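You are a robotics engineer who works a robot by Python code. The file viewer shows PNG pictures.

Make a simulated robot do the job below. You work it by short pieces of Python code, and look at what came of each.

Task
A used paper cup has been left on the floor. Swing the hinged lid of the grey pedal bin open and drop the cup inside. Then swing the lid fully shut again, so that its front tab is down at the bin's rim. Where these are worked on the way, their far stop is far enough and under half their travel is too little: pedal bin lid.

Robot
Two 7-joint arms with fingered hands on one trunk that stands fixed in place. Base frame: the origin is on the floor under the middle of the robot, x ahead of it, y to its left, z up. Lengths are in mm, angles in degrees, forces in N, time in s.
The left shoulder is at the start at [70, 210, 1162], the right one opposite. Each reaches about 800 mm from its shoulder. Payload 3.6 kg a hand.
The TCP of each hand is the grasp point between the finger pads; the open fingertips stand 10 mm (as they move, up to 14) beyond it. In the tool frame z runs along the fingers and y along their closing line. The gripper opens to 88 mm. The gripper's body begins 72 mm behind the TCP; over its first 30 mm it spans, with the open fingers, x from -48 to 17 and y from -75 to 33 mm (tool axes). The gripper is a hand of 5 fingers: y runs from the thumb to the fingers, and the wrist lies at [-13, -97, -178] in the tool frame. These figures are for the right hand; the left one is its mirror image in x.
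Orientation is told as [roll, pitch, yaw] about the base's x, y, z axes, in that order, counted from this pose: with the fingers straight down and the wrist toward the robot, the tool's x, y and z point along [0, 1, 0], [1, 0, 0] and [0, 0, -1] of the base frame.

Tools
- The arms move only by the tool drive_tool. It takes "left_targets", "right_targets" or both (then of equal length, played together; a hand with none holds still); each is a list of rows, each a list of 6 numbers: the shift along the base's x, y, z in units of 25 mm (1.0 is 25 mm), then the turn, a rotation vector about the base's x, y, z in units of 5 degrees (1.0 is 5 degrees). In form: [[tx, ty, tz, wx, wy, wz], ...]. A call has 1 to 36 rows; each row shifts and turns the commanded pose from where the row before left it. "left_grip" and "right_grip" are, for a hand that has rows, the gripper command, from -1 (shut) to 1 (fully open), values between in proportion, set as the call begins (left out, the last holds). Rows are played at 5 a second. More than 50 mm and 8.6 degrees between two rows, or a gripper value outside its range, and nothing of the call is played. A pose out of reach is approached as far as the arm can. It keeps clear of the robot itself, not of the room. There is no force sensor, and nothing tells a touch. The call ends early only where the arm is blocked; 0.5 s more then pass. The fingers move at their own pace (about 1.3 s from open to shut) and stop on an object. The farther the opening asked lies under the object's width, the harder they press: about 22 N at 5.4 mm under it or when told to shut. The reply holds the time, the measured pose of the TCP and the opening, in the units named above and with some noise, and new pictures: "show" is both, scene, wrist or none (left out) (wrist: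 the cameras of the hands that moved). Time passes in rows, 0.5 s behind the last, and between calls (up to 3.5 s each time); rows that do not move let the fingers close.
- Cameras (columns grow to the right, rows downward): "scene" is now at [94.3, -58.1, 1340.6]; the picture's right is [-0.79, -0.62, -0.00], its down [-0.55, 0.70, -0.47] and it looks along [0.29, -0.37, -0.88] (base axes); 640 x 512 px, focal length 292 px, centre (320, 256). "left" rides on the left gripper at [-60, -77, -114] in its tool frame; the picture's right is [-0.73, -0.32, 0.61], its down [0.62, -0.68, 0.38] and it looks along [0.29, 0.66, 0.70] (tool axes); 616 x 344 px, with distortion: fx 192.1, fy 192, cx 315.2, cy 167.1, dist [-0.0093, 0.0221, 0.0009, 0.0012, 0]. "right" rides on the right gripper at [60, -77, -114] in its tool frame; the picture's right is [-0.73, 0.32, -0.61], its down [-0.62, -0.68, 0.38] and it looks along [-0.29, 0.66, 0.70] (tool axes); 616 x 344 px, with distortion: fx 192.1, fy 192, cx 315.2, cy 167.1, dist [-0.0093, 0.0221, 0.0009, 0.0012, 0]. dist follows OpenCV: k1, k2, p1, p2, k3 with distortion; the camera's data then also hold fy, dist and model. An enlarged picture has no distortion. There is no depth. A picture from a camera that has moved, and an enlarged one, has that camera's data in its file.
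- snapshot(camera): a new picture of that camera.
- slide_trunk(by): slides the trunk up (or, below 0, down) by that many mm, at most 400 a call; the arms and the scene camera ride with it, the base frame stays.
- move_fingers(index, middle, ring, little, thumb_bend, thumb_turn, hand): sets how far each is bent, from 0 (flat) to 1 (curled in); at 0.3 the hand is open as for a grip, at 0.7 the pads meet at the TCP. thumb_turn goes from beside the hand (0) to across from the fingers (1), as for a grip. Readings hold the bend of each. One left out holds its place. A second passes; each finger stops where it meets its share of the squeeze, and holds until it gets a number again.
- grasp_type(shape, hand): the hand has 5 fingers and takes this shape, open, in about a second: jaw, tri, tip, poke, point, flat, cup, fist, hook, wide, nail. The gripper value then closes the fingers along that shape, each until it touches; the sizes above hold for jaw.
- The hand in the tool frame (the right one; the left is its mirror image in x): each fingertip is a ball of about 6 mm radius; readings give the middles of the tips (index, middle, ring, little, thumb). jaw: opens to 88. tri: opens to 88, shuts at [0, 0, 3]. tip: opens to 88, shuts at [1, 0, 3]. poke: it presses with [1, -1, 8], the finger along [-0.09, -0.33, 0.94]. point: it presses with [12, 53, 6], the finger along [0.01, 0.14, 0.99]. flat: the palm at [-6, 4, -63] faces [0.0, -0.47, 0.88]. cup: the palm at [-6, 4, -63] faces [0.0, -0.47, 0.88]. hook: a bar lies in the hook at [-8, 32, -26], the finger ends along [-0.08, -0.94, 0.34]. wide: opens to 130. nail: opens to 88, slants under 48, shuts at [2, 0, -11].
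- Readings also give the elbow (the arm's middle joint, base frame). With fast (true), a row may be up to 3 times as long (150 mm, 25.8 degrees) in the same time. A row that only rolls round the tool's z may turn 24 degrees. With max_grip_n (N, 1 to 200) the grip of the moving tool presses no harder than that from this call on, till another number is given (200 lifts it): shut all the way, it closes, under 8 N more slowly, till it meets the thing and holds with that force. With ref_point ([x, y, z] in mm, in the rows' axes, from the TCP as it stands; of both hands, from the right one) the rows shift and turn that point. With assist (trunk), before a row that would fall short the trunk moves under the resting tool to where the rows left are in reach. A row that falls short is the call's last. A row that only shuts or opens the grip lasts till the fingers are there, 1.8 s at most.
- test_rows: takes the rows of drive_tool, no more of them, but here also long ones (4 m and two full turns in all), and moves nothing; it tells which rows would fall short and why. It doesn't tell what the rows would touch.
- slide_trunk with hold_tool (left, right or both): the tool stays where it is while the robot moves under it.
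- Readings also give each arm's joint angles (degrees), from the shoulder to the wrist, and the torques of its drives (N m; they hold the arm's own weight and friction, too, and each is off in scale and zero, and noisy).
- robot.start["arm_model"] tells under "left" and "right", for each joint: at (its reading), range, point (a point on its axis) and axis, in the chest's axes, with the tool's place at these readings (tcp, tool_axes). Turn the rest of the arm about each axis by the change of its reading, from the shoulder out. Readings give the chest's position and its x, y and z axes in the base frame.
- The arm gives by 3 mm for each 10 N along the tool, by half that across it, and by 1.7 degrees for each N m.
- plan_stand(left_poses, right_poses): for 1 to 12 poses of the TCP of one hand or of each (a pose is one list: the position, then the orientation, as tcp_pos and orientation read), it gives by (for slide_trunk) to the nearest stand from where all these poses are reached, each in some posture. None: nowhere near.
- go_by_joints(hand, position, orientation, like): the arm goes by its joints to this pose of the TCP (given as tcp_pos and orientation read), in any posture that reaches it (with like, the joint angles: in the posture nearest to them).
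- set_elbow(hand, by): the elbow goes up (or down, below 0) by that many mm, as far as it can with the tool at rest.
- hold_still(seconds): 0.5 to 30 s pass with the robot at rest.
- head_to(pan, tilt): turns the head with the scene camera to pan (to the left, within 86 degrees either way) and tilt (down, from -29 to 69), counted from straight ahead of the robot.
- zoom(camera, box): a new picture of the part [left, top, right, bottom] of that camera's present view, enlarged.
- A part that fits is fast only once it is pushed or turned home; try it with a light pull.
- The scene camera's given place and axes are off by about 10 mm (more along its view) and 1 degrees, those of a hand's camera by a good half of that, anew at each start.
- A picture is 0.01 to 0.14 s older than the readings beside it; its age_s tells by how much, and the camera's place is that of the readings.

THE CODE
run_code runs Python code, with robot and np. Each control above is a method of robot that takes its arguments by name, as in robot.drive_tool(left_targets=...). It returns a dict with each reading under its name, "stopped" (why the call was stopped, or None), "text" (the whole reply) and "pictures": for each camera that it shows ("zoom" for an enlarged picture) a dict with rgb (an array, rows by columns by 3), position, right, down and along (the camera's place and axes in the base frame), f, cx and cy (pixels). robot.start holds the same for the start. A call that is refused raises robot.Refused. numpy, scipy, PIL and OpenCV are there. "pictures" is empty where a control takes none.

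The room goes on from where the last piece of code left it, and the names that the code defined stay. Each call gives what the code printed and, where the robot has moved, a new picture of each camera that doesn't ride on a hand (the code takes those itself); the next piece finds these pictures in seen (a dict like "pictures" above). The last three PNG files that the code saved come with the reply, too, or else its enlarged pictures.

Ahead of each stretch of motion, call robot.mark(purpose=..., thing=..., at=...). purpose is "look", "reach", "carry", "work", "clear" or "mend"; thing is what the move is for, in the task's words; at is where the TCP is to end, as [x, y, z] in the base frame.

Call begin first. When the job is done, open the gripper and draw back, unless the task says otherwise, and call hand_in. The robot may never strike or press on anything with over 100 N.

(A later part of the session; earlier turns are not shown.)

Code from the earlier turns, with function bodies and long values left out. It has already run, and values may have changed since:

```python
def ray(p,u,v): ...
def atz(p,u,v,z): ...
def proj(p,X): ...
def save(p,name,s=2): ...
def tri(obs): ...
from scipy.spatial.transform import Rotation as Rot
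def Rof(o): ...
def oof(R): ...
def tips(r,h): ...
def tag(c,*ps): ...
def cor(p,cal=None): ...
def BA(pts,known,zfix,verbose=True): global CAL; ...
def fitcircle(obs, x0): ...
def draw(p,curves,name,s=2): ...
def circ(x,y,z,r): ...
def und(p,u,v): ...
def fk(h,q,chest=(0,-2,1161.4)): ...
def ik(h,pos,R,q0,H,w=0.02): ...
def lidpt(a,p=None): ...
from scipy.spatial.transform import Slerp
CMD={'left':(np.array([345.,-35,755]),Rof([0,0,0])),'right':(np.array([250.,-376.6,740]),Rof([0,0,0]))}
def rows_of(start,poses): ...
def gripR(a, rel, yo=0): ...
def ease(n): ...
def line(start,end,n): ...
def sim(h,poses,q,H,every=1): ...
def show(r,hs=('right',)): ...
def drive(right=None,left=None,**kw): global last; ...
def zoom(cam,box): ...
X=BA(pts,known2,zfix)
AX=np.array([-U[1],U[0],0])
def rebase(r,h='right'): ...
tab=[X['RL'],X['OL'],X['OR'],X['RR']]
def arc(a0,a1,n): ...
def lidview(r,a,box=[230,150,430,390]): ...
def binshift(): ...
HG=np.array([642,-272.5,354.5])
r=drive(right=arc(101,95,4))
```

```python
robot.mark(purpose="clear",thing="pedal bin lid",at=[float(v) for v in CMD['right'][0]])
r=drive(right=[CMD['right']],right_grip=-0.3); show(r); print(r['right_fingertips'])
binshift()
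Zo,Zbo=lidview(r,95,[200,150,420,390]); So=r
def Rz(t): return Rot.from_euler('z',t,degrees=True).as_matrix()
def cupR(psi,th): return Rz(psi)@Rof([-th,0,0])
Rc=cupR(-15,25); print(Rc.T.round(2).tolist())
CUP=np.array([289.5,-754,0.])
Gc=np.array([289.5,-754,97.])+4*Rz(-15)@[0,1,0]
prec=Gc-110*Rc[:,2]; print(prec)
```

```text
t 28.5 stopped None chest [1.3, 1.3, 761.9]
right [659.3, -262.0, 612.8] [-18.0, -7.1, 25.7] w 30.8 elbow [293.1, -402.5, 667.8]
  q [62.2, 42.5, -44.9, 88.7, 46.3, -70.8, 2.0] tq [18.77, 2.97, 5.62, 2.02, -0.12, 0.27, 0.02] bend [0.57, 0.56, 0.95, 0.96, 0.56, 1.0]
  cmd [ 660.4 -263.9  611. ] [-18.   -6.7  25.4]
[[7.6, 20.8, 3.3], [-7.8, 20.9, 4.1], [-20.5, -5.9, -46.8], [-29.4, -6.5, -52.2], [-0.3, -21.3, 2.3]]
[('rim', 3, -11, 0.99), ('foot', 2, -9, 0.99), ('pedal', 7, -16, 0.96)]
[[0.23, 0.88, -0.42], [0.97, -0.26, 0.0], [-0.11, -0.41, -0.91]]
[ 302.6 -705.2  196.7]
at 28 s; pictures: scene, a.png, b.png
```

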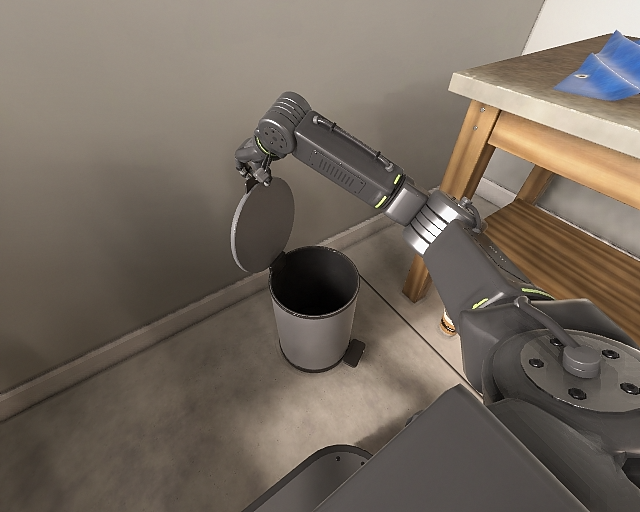

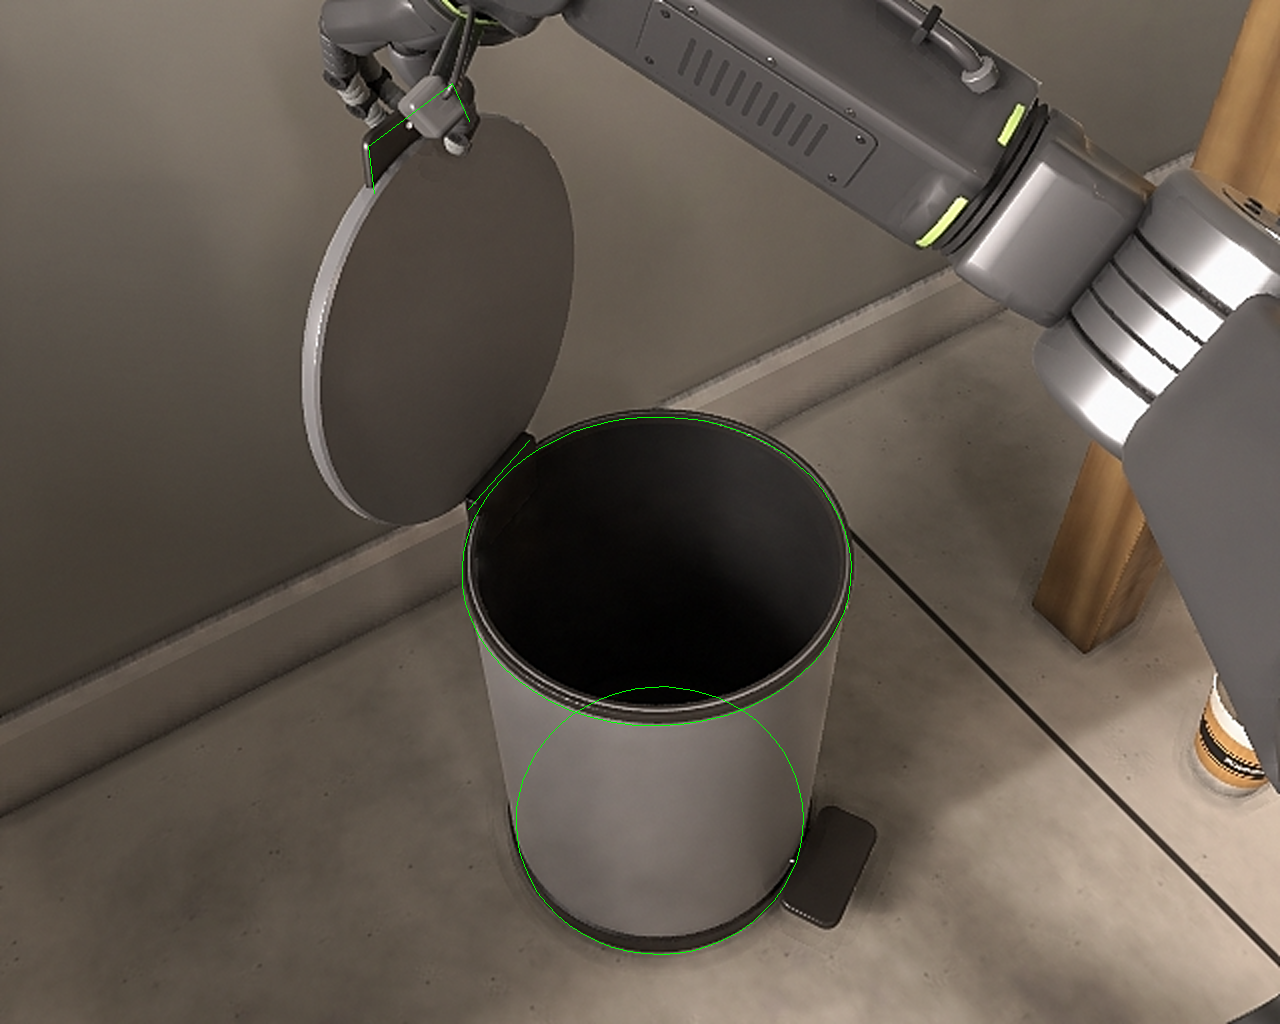

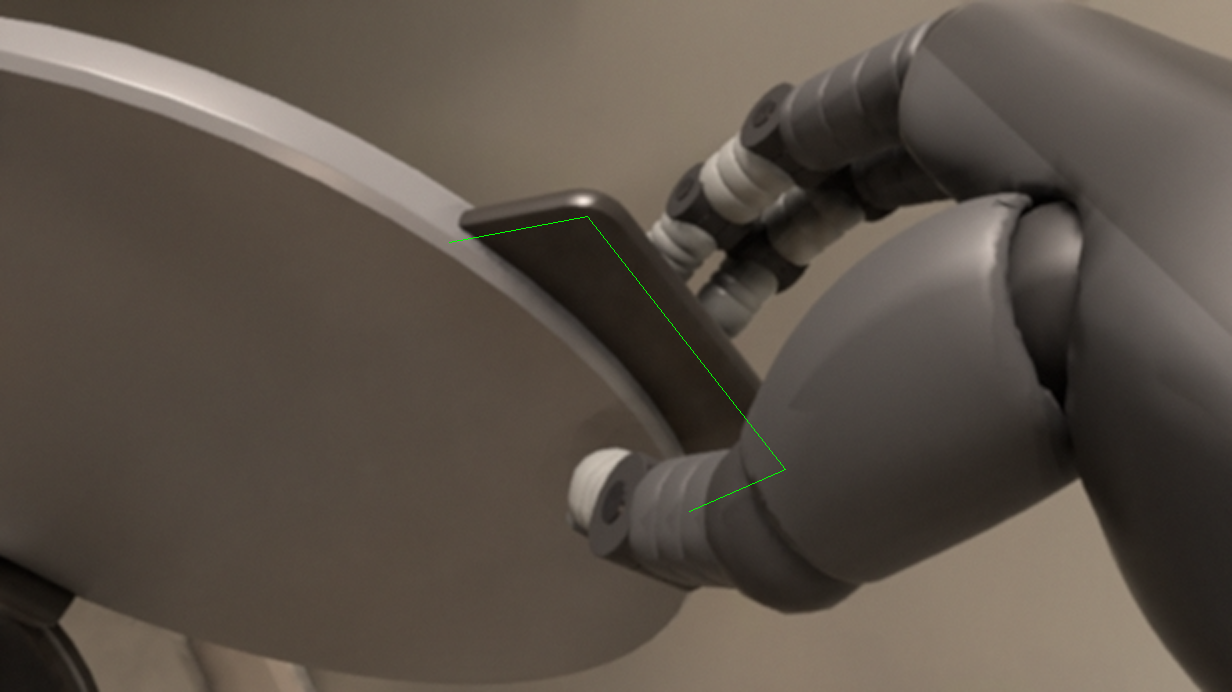

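```python
print('open tab OL',tri([(cor(Zo),365/2,143/2),(cor(Zbo),590/2,187/2)]),'RL',tri([(cor(Zo),368/2,186/2),(cor(Zbo),465/2,212/2)]))
print('model 96',lidpt(96,X['OL']),lidpt(96,X['RL']))
def bez(P,n,R0,R1,rs=0.0,re=1.0):
    from math import comb
    P=np.array(P,float); k=len(P)-1
    T=np.linspace(0,1,400); C=sum(comb(k,i)*((1-T)**(k-i)*T**i)[:,None]*P[i] for i in range(k+1))
    s=np.r_[0,np.cumsum(np.linalg.norm(np.diff(C,axis=0),axis=1))]; s/=s[-1]
    sl=Slerp([0,1],Rot.from_matrix([R0,R1])); out=[]
    for e in ease(n):
        f=np.clip((e-rs)/(re-rs),0,1)
        out.append((np.array([np.interp(e,s,C[:,j]) for j in range(3)]),sl(f).as_matrix()))
    return out
p0,R0_=CMD['right']
up=[(p0+[0,0,14],R0_),(p0+[-2,-1,34],R0_)]
path=up+bez([p0+[-2,-1,34],p0+[-30,-15,85],[430,-520,600],prec+[0,0,200]],18,R0_,Rc)
rows=np.array(rows_of(CMD['right'],path)); print(np.linalg.norm(rows[:,:3],axis=1)*25,np.linalg.norm(rows[:,3:],axis=1)*5)
q=sim('right',path,np.array(r['right_joint angles']),762,2)
q=sim('right',[(prec,Rc),(Gc,Rc)],q,562)
print(robot.test_rows(right_targets=rows_of(CMD['right'],path+[(Gc+[0,0,200],Rc)]))['text'])
```

```text
open tab OL (array([ 638.4, -226.9,  627.5]), [0.1, 0.1]) RL (array([ 641.5, -224.7,  601.8]), [0.3, 0.3])
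model 96 [ 652.6 -229.7  617.8] [ 648.3 -226.6  593.2]
[14.  20.1 20.1 25.9 30.5 34.5 37.8 40.5 42.4 43.8 44.4 44.4 43.8 42.4
 40.5 37.8 34.5 30.6 26.  20.7] [0.  0.  1.4 1.7 2.  2.3 2.5 2.6 2.8 2.9 2.9 2.9 2.9 2.8 2.6 2.5 2.3 2.
 1.7 1.4]
0 [ 660.4 -263.9  625. ] [ 63.9  41.8 -44.8  87.6  47.  -72.2   1.3] 0.0 elb [ 296.3 -399.9  674.7] wr [ 536.7 -275.1  785.5]
2 [ 645.2 -275.5  655.9] [ 66.1  44.2 -43.5  90.9  48.8 -77.    2.4] 0.0 elb [ 292.1 -410.1  687.3] wr [ 521.8 -283.2  816.9]
4 [ 606.5 -316.2  655.8] [ 62.   53.  -40.7  99.4  50.9 -78.8   5.9] 0.0 elb [ 256.4 -444.3  688.7] wr [ 484.5 -314.3  818. ]
6 [ 560.4 -369.4  639.5] [ 54.2  65.5 -37.6 107.5  53.9 -75.6  10. ] 0.0 elb [ 199.3 -482.4  697.8] wr [ 441.  -355.3  803. ]
8 [ 510.6 -429.6  611.7] [ 44.3  82.3 -38.1 113.2  57.3 -64.3  16.1] 0.0 elb [ 127.3 -512.1  736.8] wr [ 395.5 -401.9  776.5]
10 [ 460.5 -492.4  575.4] [ 38.9  98.2 -47.7 115.   57.  -47.9  24. ] 0.0 elb [  70.9 -517.1  792.7] wr [ 351.2 -450.6  741.2]
12 [ 413.  -553.7  533.4] [ 37.1 106.1 -60.1 112.5  50.5 -35.1  32.2] 0.0 elb [  44.6 -512.1  820.3] wr [ 310.9 -498.4  699.9]
14 [ 371.  -609.6  488.9] [ 37.8 107.4 -72.  106.2  40.9 -26.5  41.5] 0.0 elb [  36.8 -511.4  820.1] wr [ 276.9 -542.4  655.7]
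16 [ 336.6 -656.9  446.3] [ 40.8 105.  -83.1  97.7  30.8 -20.7  51.6] 0.0 elb [  38.7 -514.2  804.2] wr [ 250.3 -579.9  613.1]
18 [ 311.4 -692.5  410.4] [ 45.  101.3 -93.1  88.8  21.1 -16.6  62.3] 0.0 elb [  46.3 -517.   784.1] wr [ 231.7 -608.4  577.1]
19 [ 302.6 -705.2  396.7] [ 47.1  99.5 -97.3  85.   16.7 -15.2  67.6] 0.0 elb [  50.9 -517.8  775.4] wr [ 225.5 -618.6  563.3]
0 [ 302.6 -705.2  196.7] [ 47.1  99.5 -97.3  85.   16.7 -15.2  67.6] 0.0 elb [  50.9 -517.8  575.4] wr [ 225.5 -618.6  363.3]
1 [ 290.5 -750.1   97. ] [ -8.1  76.  -40.7  52.8   7.1  -1.4  68.3] 0.1 elb [  78.5 -503.7  468.2] wr [ 213.5 -663.5  263.6]
every row is in reach
right fingertips at the last pose, as now bent (base frame): [[312.0, -749.0, 292.0], [308.0, -764.0, 298.0], [284.0, -747.0, 349.0], [282.0, -753.0, 358.0], [269.0, -746.0, 297.0]]
at 28 s; pictures: scene
```

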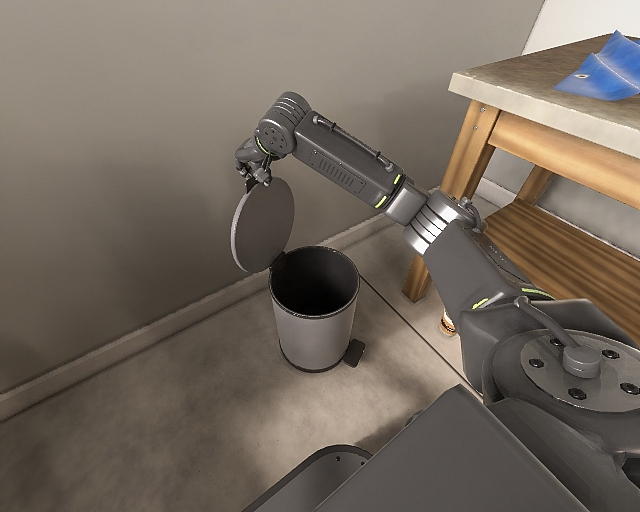

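```python
robot.mark(purpose="reach",thing="paper cup",at=[float(v) for v in prec+[0,0,200]])
r=drive(right=path,right_grip=1); show(r)
Rc1=robot.snapshot(camera='right')['pictures']['right']; tag('r',Rc1); save(Rc1,'r.png')
Zopen=zoom('scene',[200,150,420,390]); binshift()
```

```text
t 33.0 stopped None chest [1.2, -0.2, 760.3]
right [302.0, -704.1, 397.9] [-24.7, -0.2, -14.8] w 82.2 elbow [41.3, -517.6, 770.5]
  q [56.1, 100.9, -103.9, 86.0, 21.4, -15.4, 60.6] tq [2.32, 7.68, 4.65, -0.95, -0.01, -0.13, -0.02] bend [0.31, 0.3, 0.95, 0.96, 0.34, 0.97]
  cmd [ 302.6 -705.2  396.7] [-25.   0. -15.]
[('rim', 2, -13, 0.98), ('foot', 2, -10, 0.99), ('pedal', 7, -17, 0.96)]
at 33 s; pictures: scene, r.png
```

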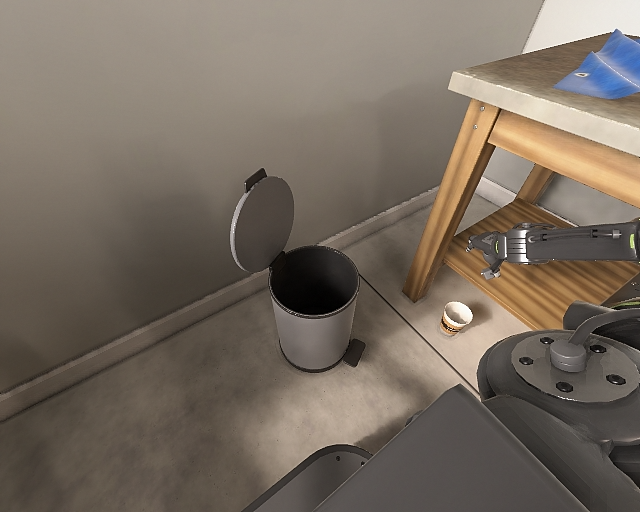

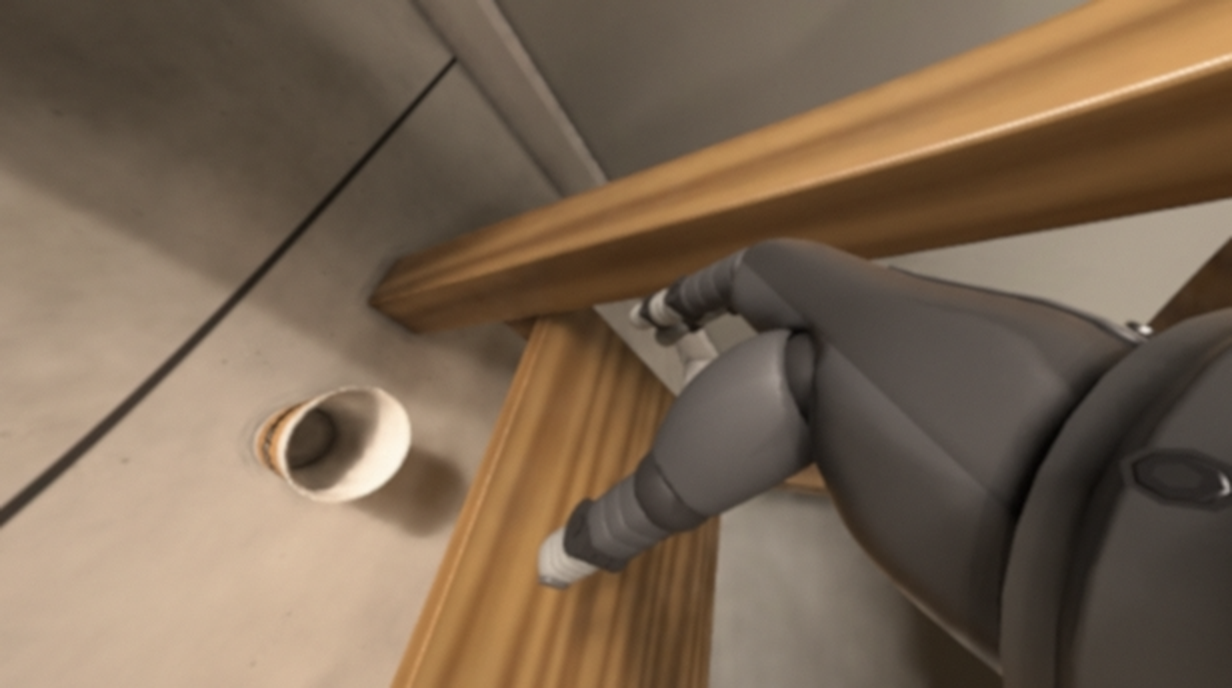

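```python
Zc=zoom('right',[100,130,320,300])
shelf=[[437,-805,220],[200,-805,220]]
draw(Zc,[circ(289.5,-754,110,45.5),circ(289.5,-754,0,31),shelf],'a.png')
print(robot.plan_stand(right_poses=[[*map(float,Gc),*map(float,oof(Rc))]])['text'])
```

```text
by: -200.0
at 33 s; pictures: scene, a.png
```

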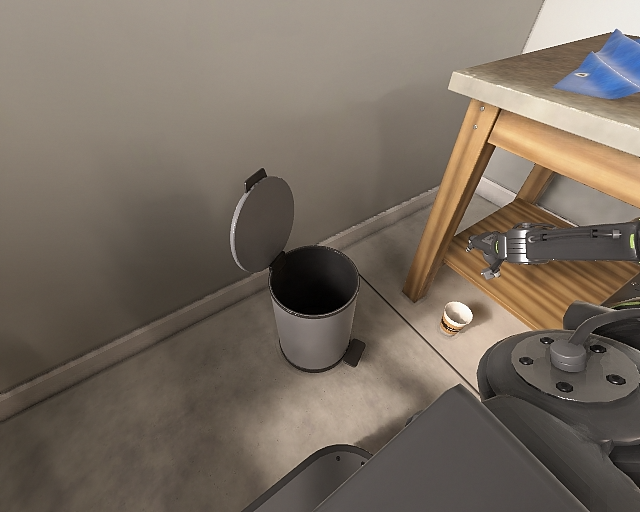

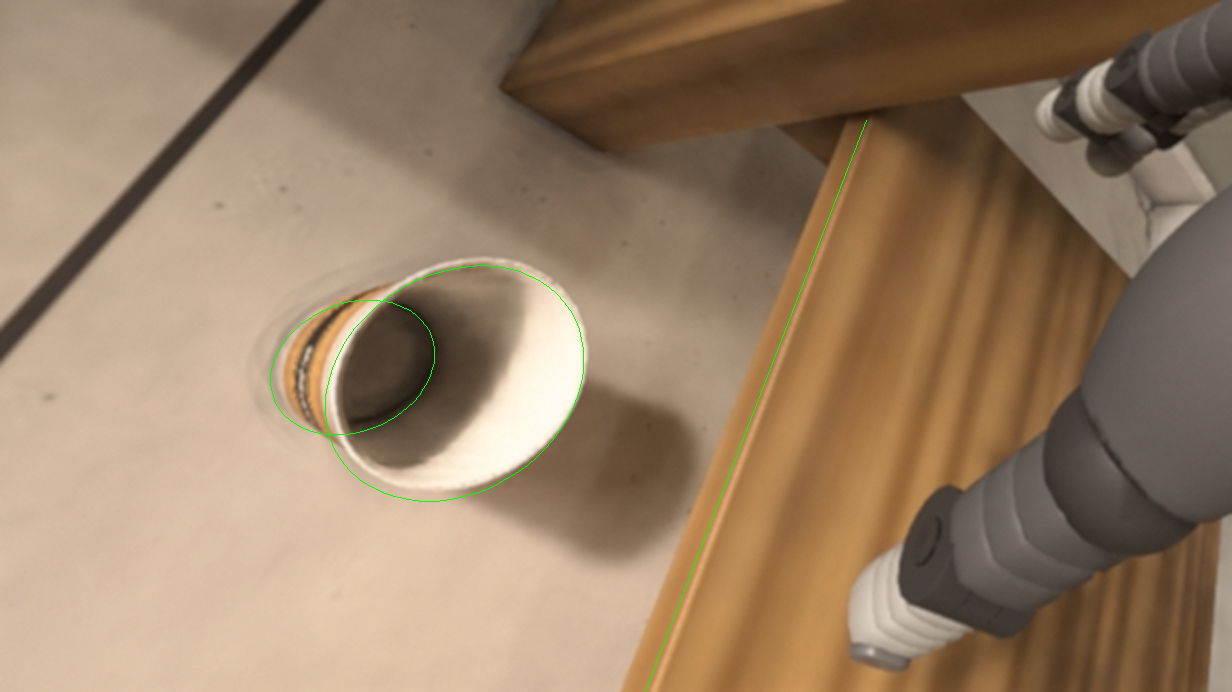

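```python
robot.mark(purpose="reach",thing="paper cup",at=[float(v) for v in prec])
r=robot.grasp_type(shape='wide',hand='right'); print(r['right_fingertips'])
r=robot.slide_trunk(by=-200)
for h in CMD: CMD[h]=(CMD[h][0]+[0,0,-200],CMD[h][1])
show(r,('right','left')); S3=r
Zc2=zoom('right',[130,130,400,340]); Zs2=zoom('scene',[400,200,560,330])
cs=[circ(289.5,-754,110,45.5),circ(289.5,-754,0,31),shelf]+[[t] for t in tips(r,'right')]
draw(Zc2,cs,'a.png'); draw(Zs2,cs,'b.png')
```

```text
[[5.3, 70.2, -11.3], [-9.5, 67.7, -9.4], [-22.7, 65.6, -10.8], [-39.1, 56.4, -24.2], [-1.3, -69.6, -12.0]]
t 36.9 stopped None chest [1.0, -0.1, 562.9]
right [300.4, -705.6, 198.3] [-24.9, -0.3, -14.8] w 129.7 elbow [40.8, -515.7, 569.8]
  q [58.6, 100.6, -106.3, 85.6, 21.2, -15.5, 60.4] tq [3.63, 7.0, 4.24, -0.98, -0.11, 0.0, 0.03] bend [0.13, 0.15, 0.12, 0.0, 0.0, 1.0]
  cmd [ 302.6 -705.2  196.7] [-25.   0. -15.]
left [449.1, 351.3, 302.5] [0.0, -34.9, -0.3] w 87.4 elbow [-14.0, 434.3, 370.4]
  q [-31.5, 45.6, 16.8, 130.6, 13.7, -31.6, 35.9] tq [1.95, 8.54, 6.15, 3.37, -0.41, 0.6, -0.12] bend [0.3, 0.3, 0.3, 0.3, 0.3, 0.97]
  cmd [450. 350. 300.] [  0. -35.   0.]
at 37 s; pictures: scene, a.png, b.png
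```

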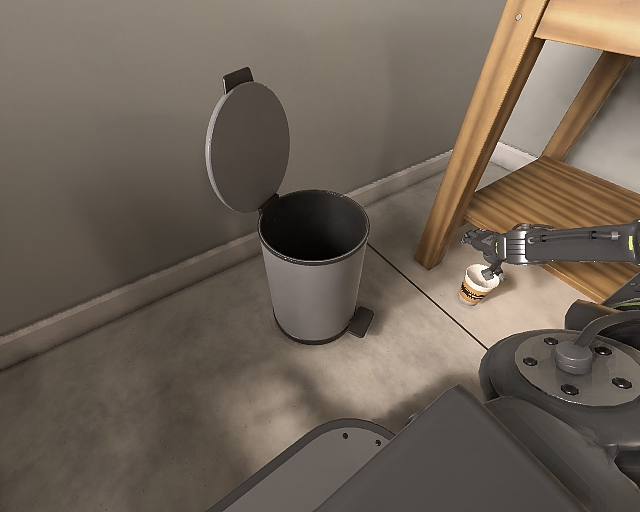

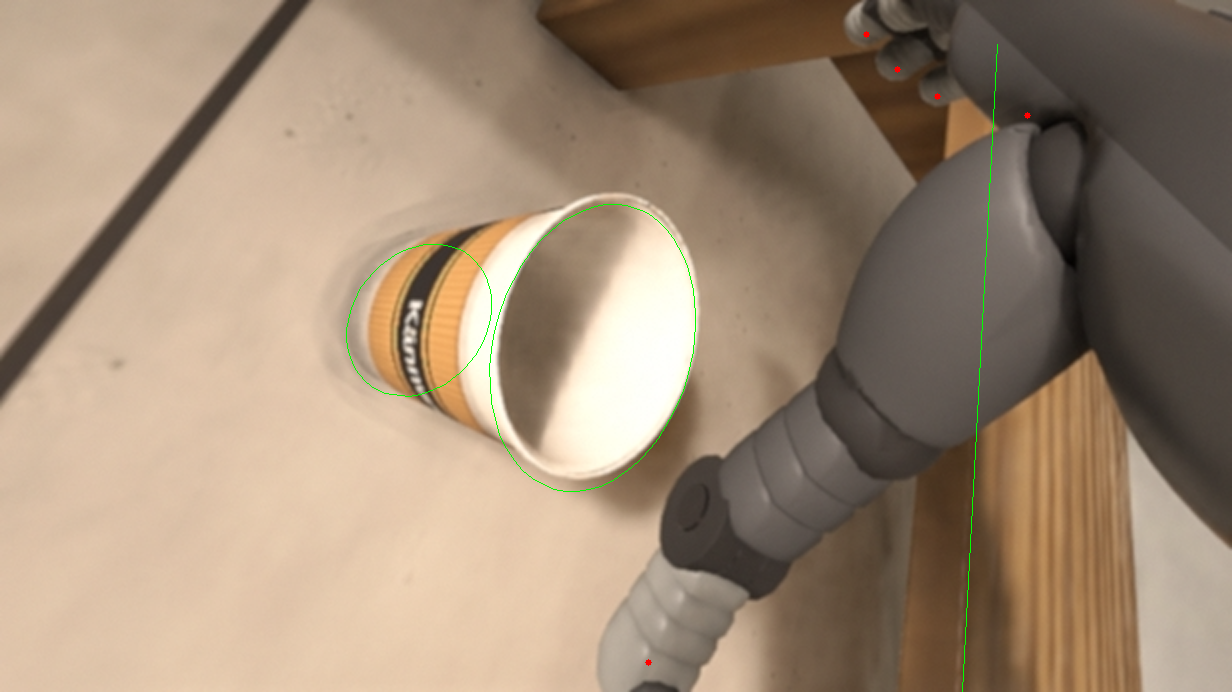

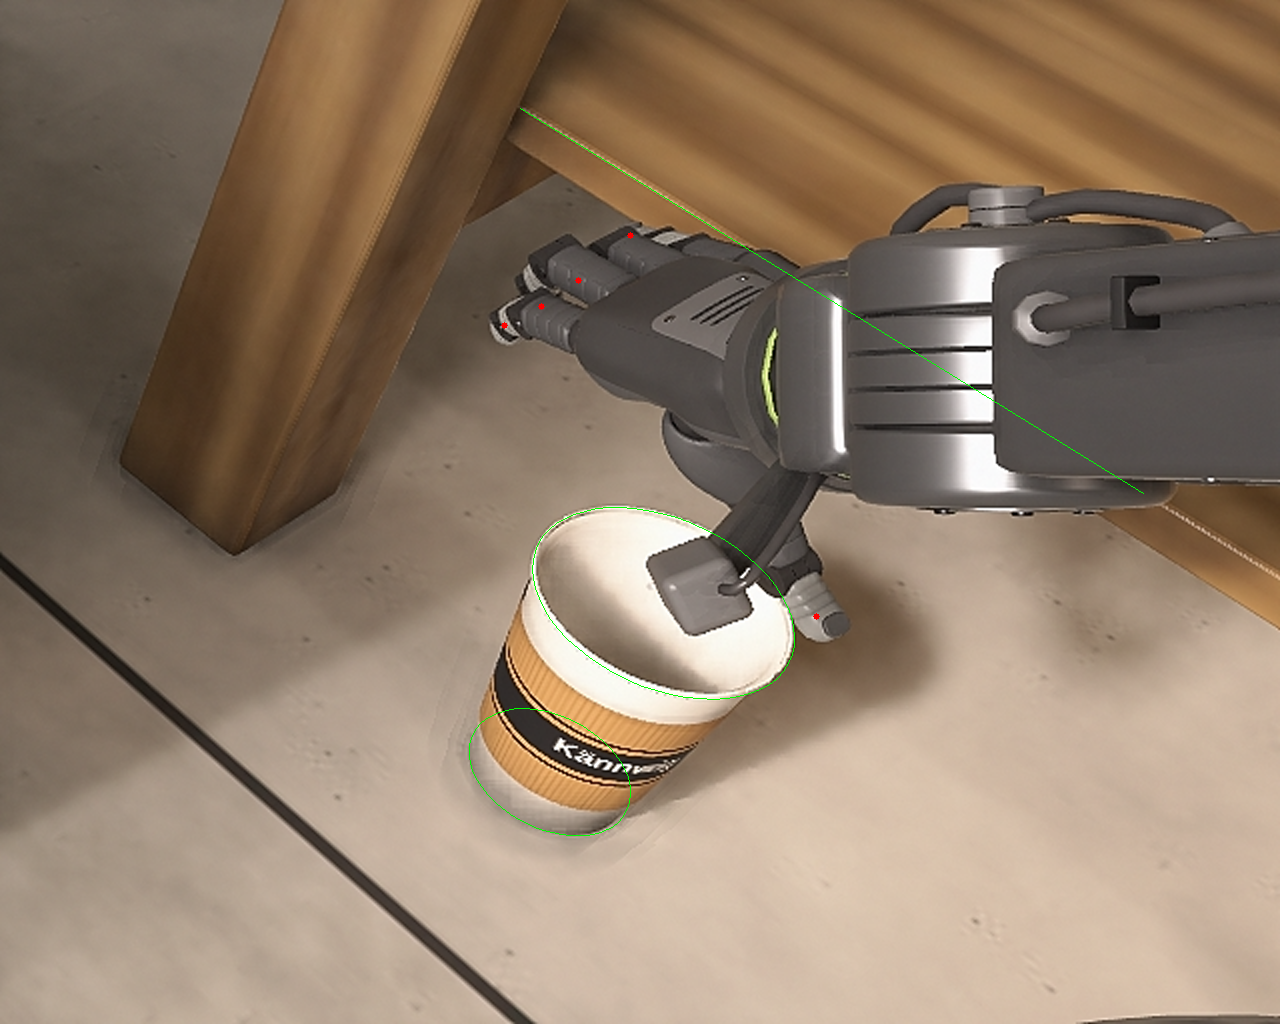

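```python
Zlow=zoom('scene',[170,50,420,360])
Gc=np.array([291,-754,93.])+4*Rz(-15)@[0,1,0]
robot.mark(purpose="reach",thing="paper cup",at=[float(v) for v in Gc])
r=drive(right=line(CMD['right'],(Gc,Rc),7),right_grip=0.8); show(r); print(r['right_fingertips'])
Zc3=zoom('right',[150,100,460,344]); Zs3=zoom('scene',[420,220,560,330])
cs=[circ(290,-754,110,45.5),circ(290,-754,0,31)]+[[t] for t in tips(r,'right')]
print(tips(r,'right'))
draw(Zc3,cs,'a.png'); draw(Zs3,cs,'b.png')
```

```text
t 38.8 stopped None chest [1.0, -1.1, 561.5]
right [290.5, -748.9, 93.5] [-24.9, -0.2, -14.7] w 118.2 elbow [123.2, -504.5, 494.1]
  q [48.2, 78.0, -122.2, 52.7, -72.4, -13.2, 173.8] tq [5.14, 9.58, 1.26, -2.29, 0.16, -0.41, 0.01] bend [0.19, 0.2, 0.18, 0.09, 0.0, 1.0]
  cmd [ 292.  -750.1   93. ] [-25.   0. -15.]
[[5.2, 63.8, -7.3], [-9.2, 64.1, -6.5], [-22.7, 65.0, -8.9], [-36.9, 60.7, -26.7], [-0.3, -64.4, -7.4]]
[[ 354.2 -757.6   98.2]
 [ 351.  -770.6  103.5]
 [ 349.  -781.7  111.4]
 [ 343.4 -785.8  133.5]
 [ 228.9 -729.8  100.1]]
at 39 s; pictures: scene, a.png, b.png
```

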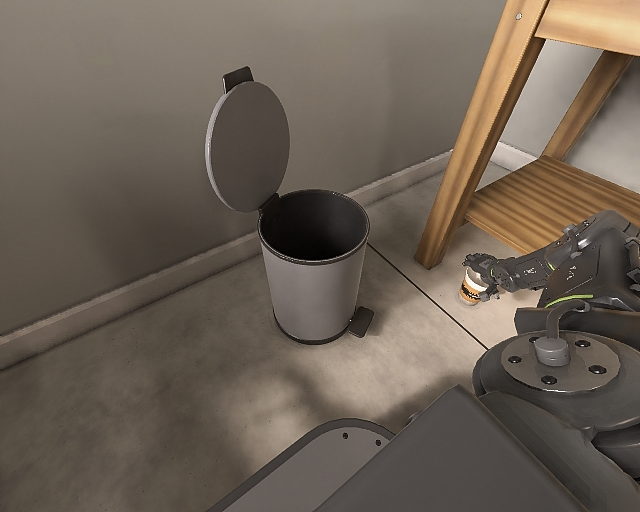

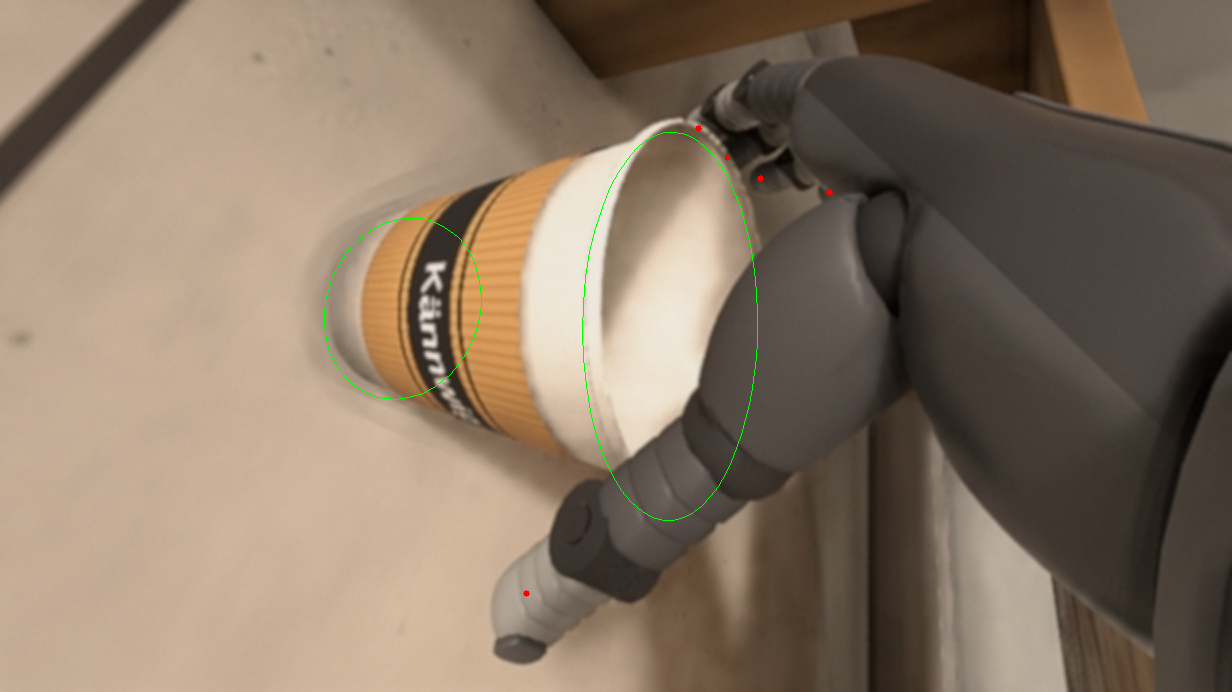

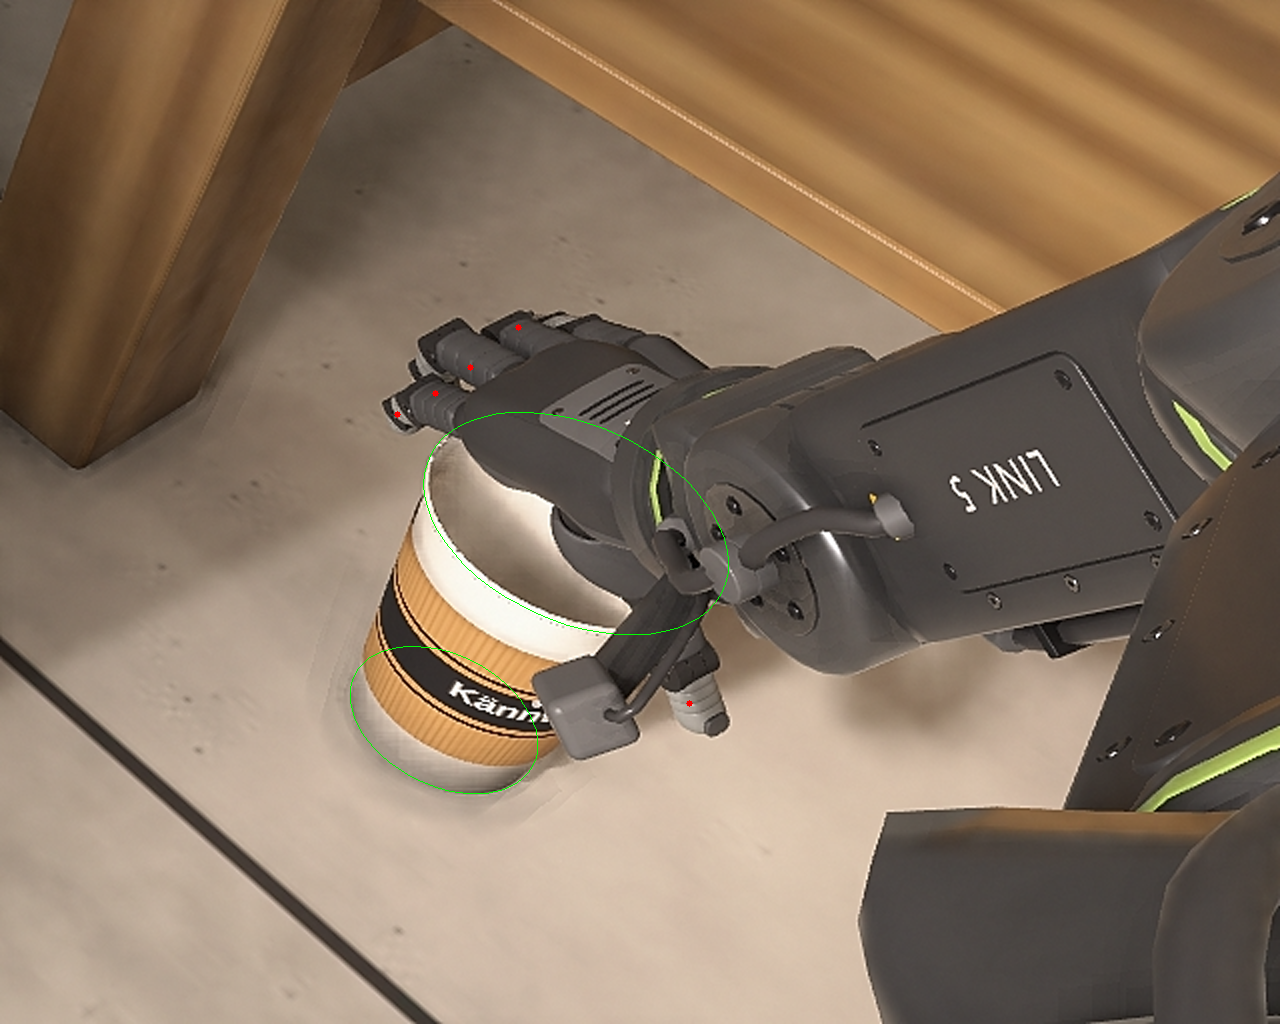

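```python
robot.mark(purpose="reach",thing="paper cup",at=[float(v) for v in Gc])
r=drive(right=[CMD['right']],right_grip=-1,max_grip_n=7); show(r); print(r['right_fingertips'])
Zc4=zoom('right',[150,100,460,344]); Zs4=zoom('scene',[420,220,560,330])
cs=[circ(290,-754,110,45.5),circ(290,-754,0,31)]+[[t] for t in tips(r,'right')]
print(tips(r,'right'))
draw(Zc4,cs,'a.png'); draw(Zs4,cs,'b.png')
lift=line(CMD['right'],(np.array([310,-685,215.]),Rc),7)
print(robot.test_rows(right_targets=rows_of(CMD['right'],lift))['text'])
```

```text
t 40.7 stopped None chest [1.0, -1.1, 561.5]
right [290.6, -749.0, 93.3] [-24.8, -0.2, -14.8] w 88.6 elbow [123.2, -504.5, 494.1]
  q [48.2, 78.0, -122.2, 52.6, -72.2, -13.2, 173.6] tq [5.67, 9.67, 1.38, -1.91, 0.1, -0.33, -0.04] bend [0.31, 0.39, 0.39, 0.41, 0.0, 0.97]
  cmd [ 292.  -750.1   93. ] [-25.   0. -15.]
[[5.4, 48.1, 2.4], [-9.2, 40.1, 2.7], [-23.4, 39.9, -0.1], [-35.5, 39.4, -11.3], [-0.5, -57.7, -3.2]]
[[ 338.1 -757.5   89. ]
 [ 326.9 -768.4   94.8]
 [ 323.7 -779.7  103.3]
 [ 321.6 -785.6  118.6]
 [ 235.  -733.4   96.2]]
every row is in reach
right fingertips at the last pose, as now bent (base frame): [[356.0, -693.0, 212.0], [345.0, -703.0, 218.0], [343.0, -714.0, 226.0], [341.0, -720.0, 242.0], [253.0, -668.0, 219.0]]
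at 41 s; pictures: scene, a.png, b.png
```

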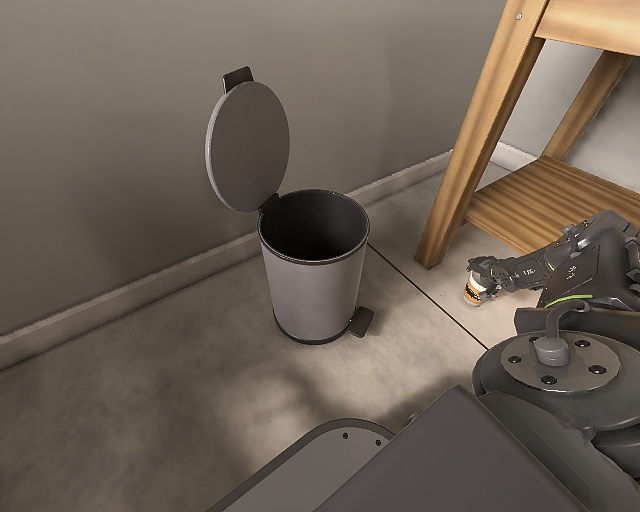

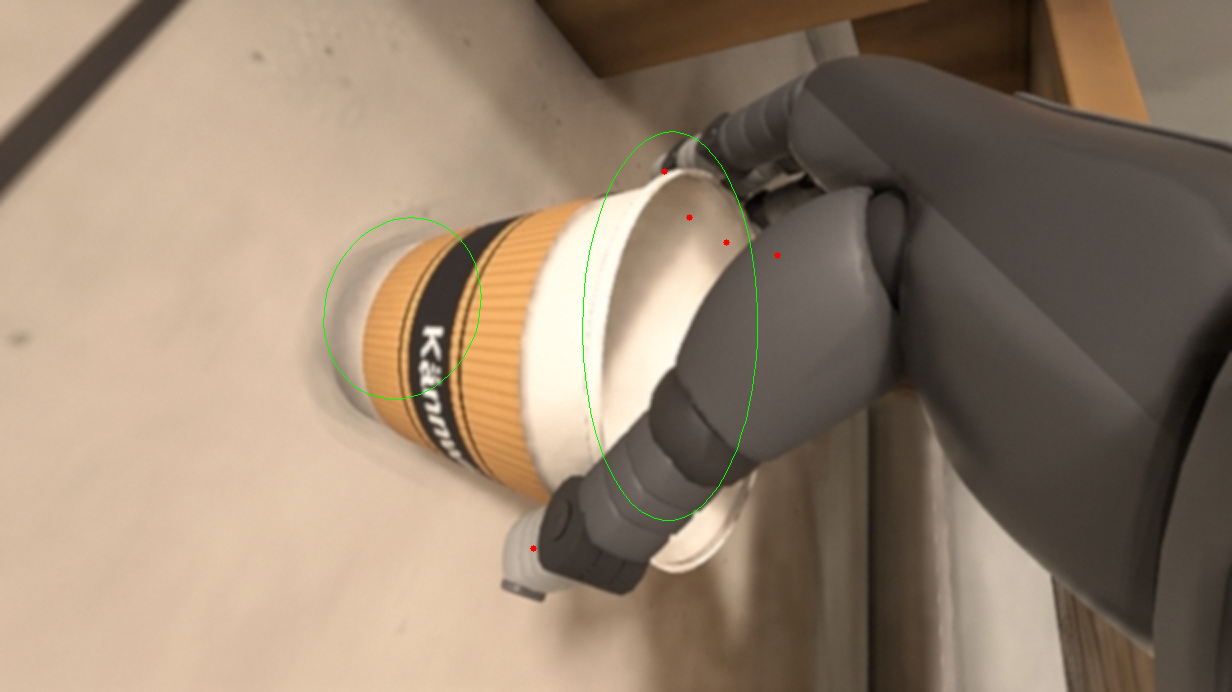

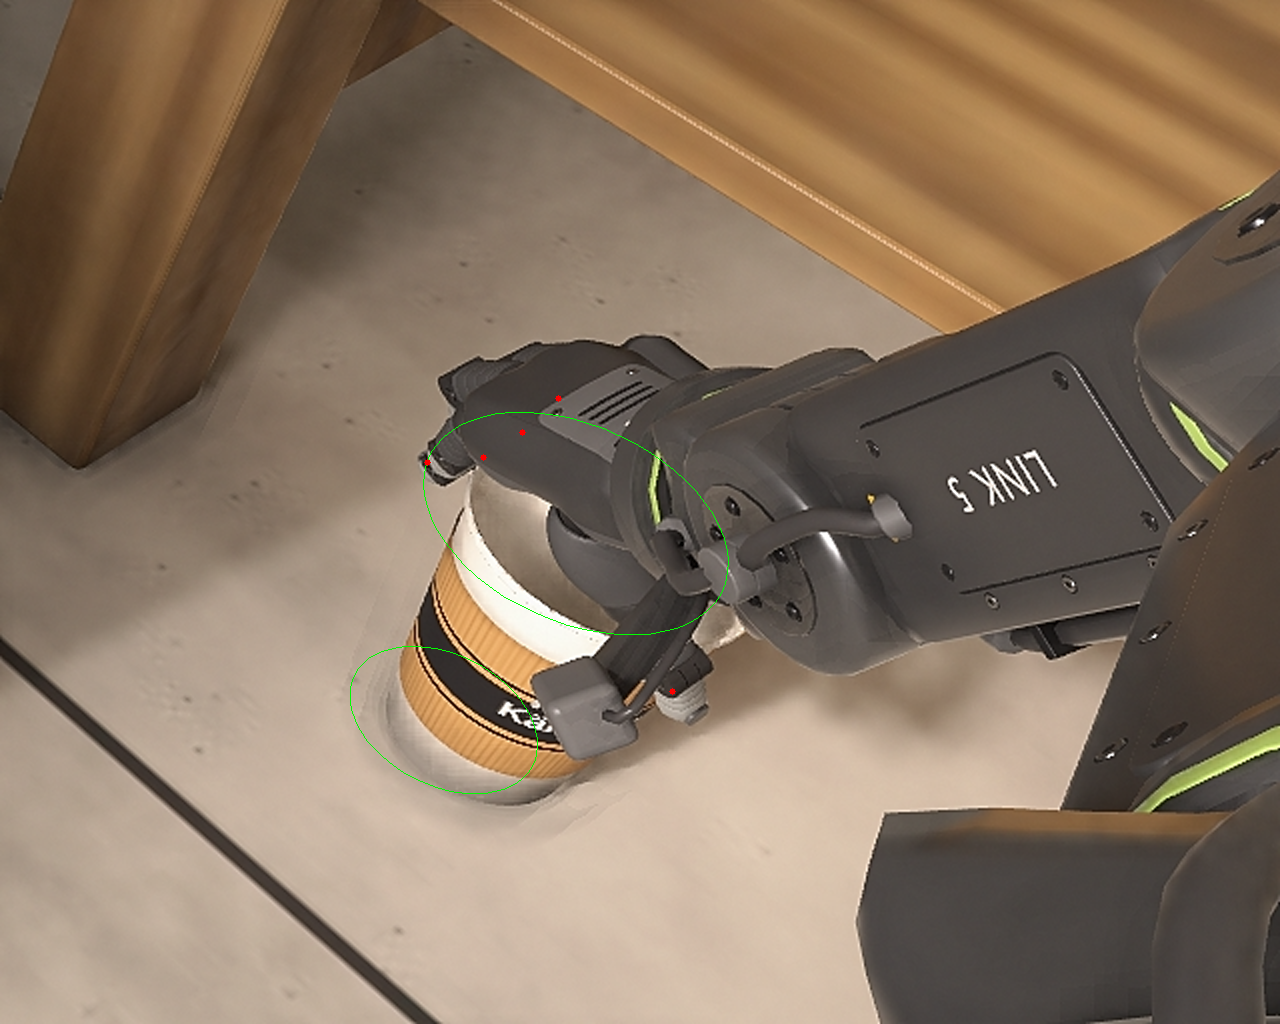

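```python
robot.mark(purpose="carry",thing="paper cup",at=[310.,-685.,215.])
r=drive(right=lift); show(r); print(r['right_fingertips'])
Zc5=zoom('right',[150,100,460,344]); Zs5=zoom('scene',[420,190,580,330])
d=np.array(r['right_tcp_pos'])-[290.6,-749,93.3]
cs=[circ(277+d[0],-755+d[1],110+d[2],45.5),circ(277+d[0],-755+d[1],d[2],31)]+[[t] for t in tips(r,'right')]
draw(Zc5,cs,'a.png'); draw(Zs5,cs,'b.png')
```

```text
t 42.7 stopped None chest [0.9, -1.0, 561.9]
right [308.3, -683.5, 215.6] [-25.1, -0.3, -15.0] w 73.9 elbow [34.1, -512.3, 583.4]
  q [53.1, 103.2, -98.4, 92.7, 23.3, -20.7, 58.6] tq [2.31, 8.79, 4.84, -0.77, -0.06, -0.04, -0.03] bend [0.37, 0.42, 0.41, 0.45, 0.36, 0.98]
  cmd [ 310. -685.  215.] [-25.   0. -15.]
[[4.9, 40.3, 4.6], [-9.4, 36.8, 3.6], [-22.9, 38.1, 1.6], [-34.1, 33.9, -9.8], [0.2, -49.5, 0.6]]
at 43 s; pictures: scene, a.png, b.png
```

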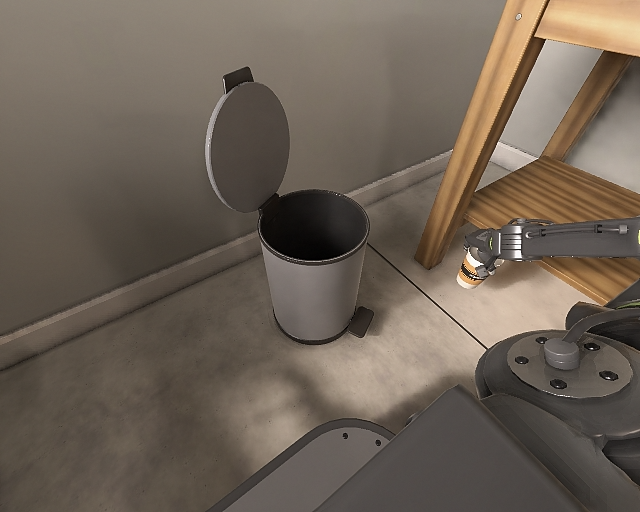

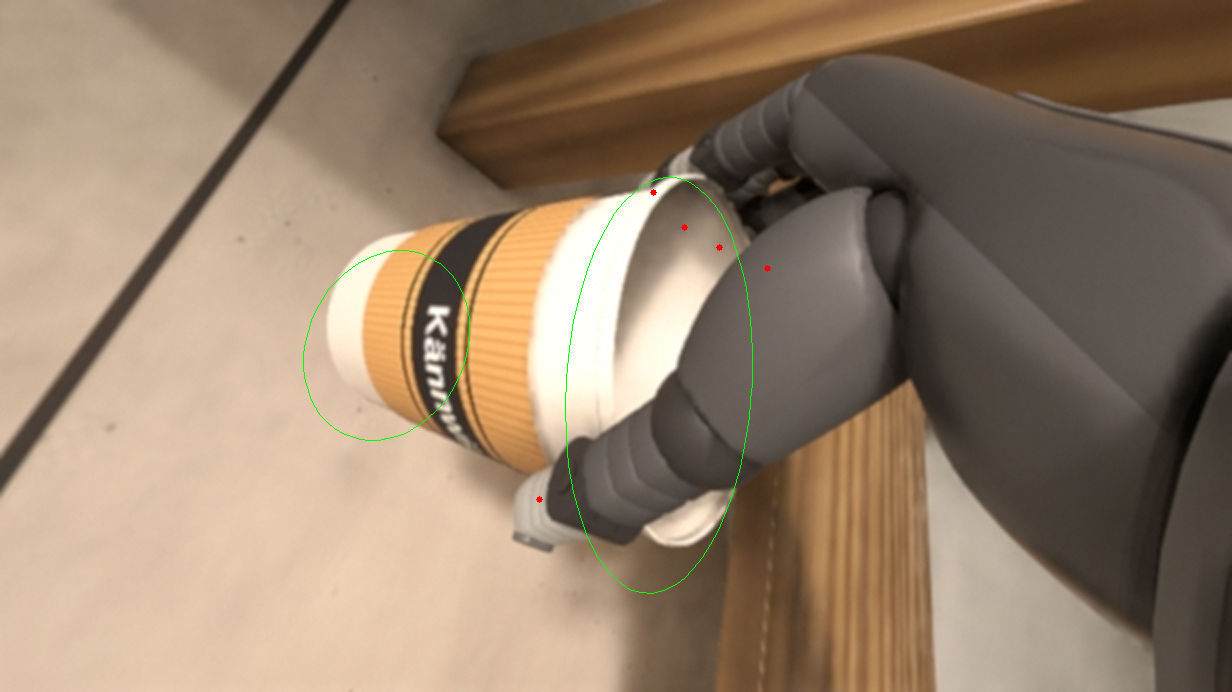

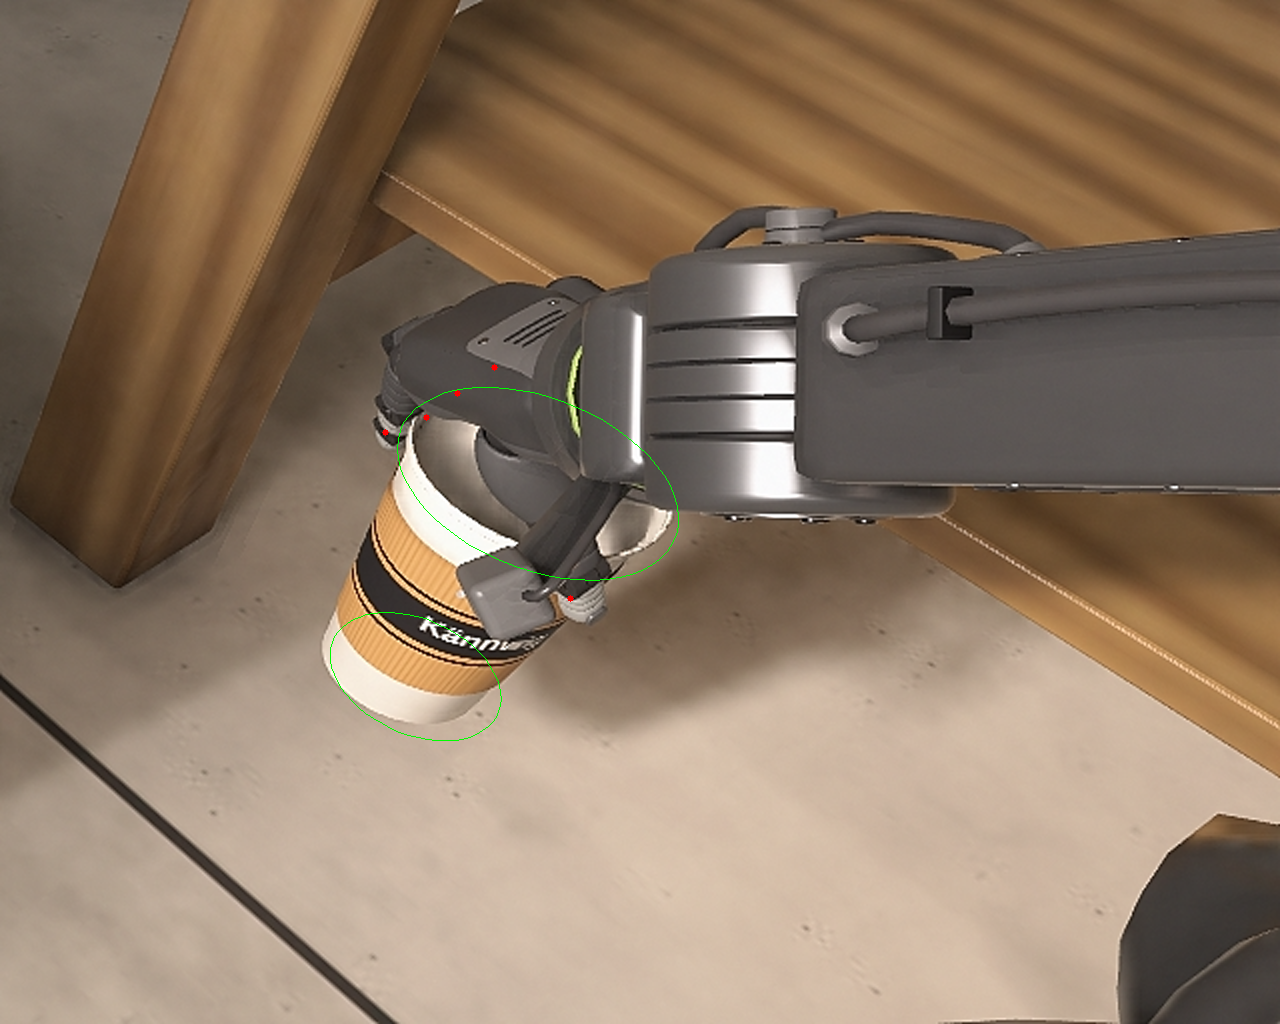

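```python
Zlow2=zoom('scene',[190,55,390,275])
def lidcurves():
    T=[lidpt(96,x) for x in tab]
    return [T,circ(536,-327,347,123),[HG-35*AX,HG+35*AX]]
draw(Zlow2,lidcurves(),'a.png'); draw(Zopen,lidcurves(),'b.png')
Zc6=zoom('right',[150,100,460,344]); draw(Zc6,cs,'c.png')
```

```text
at 43 s; pictures: a.png, b.png, c.png
```

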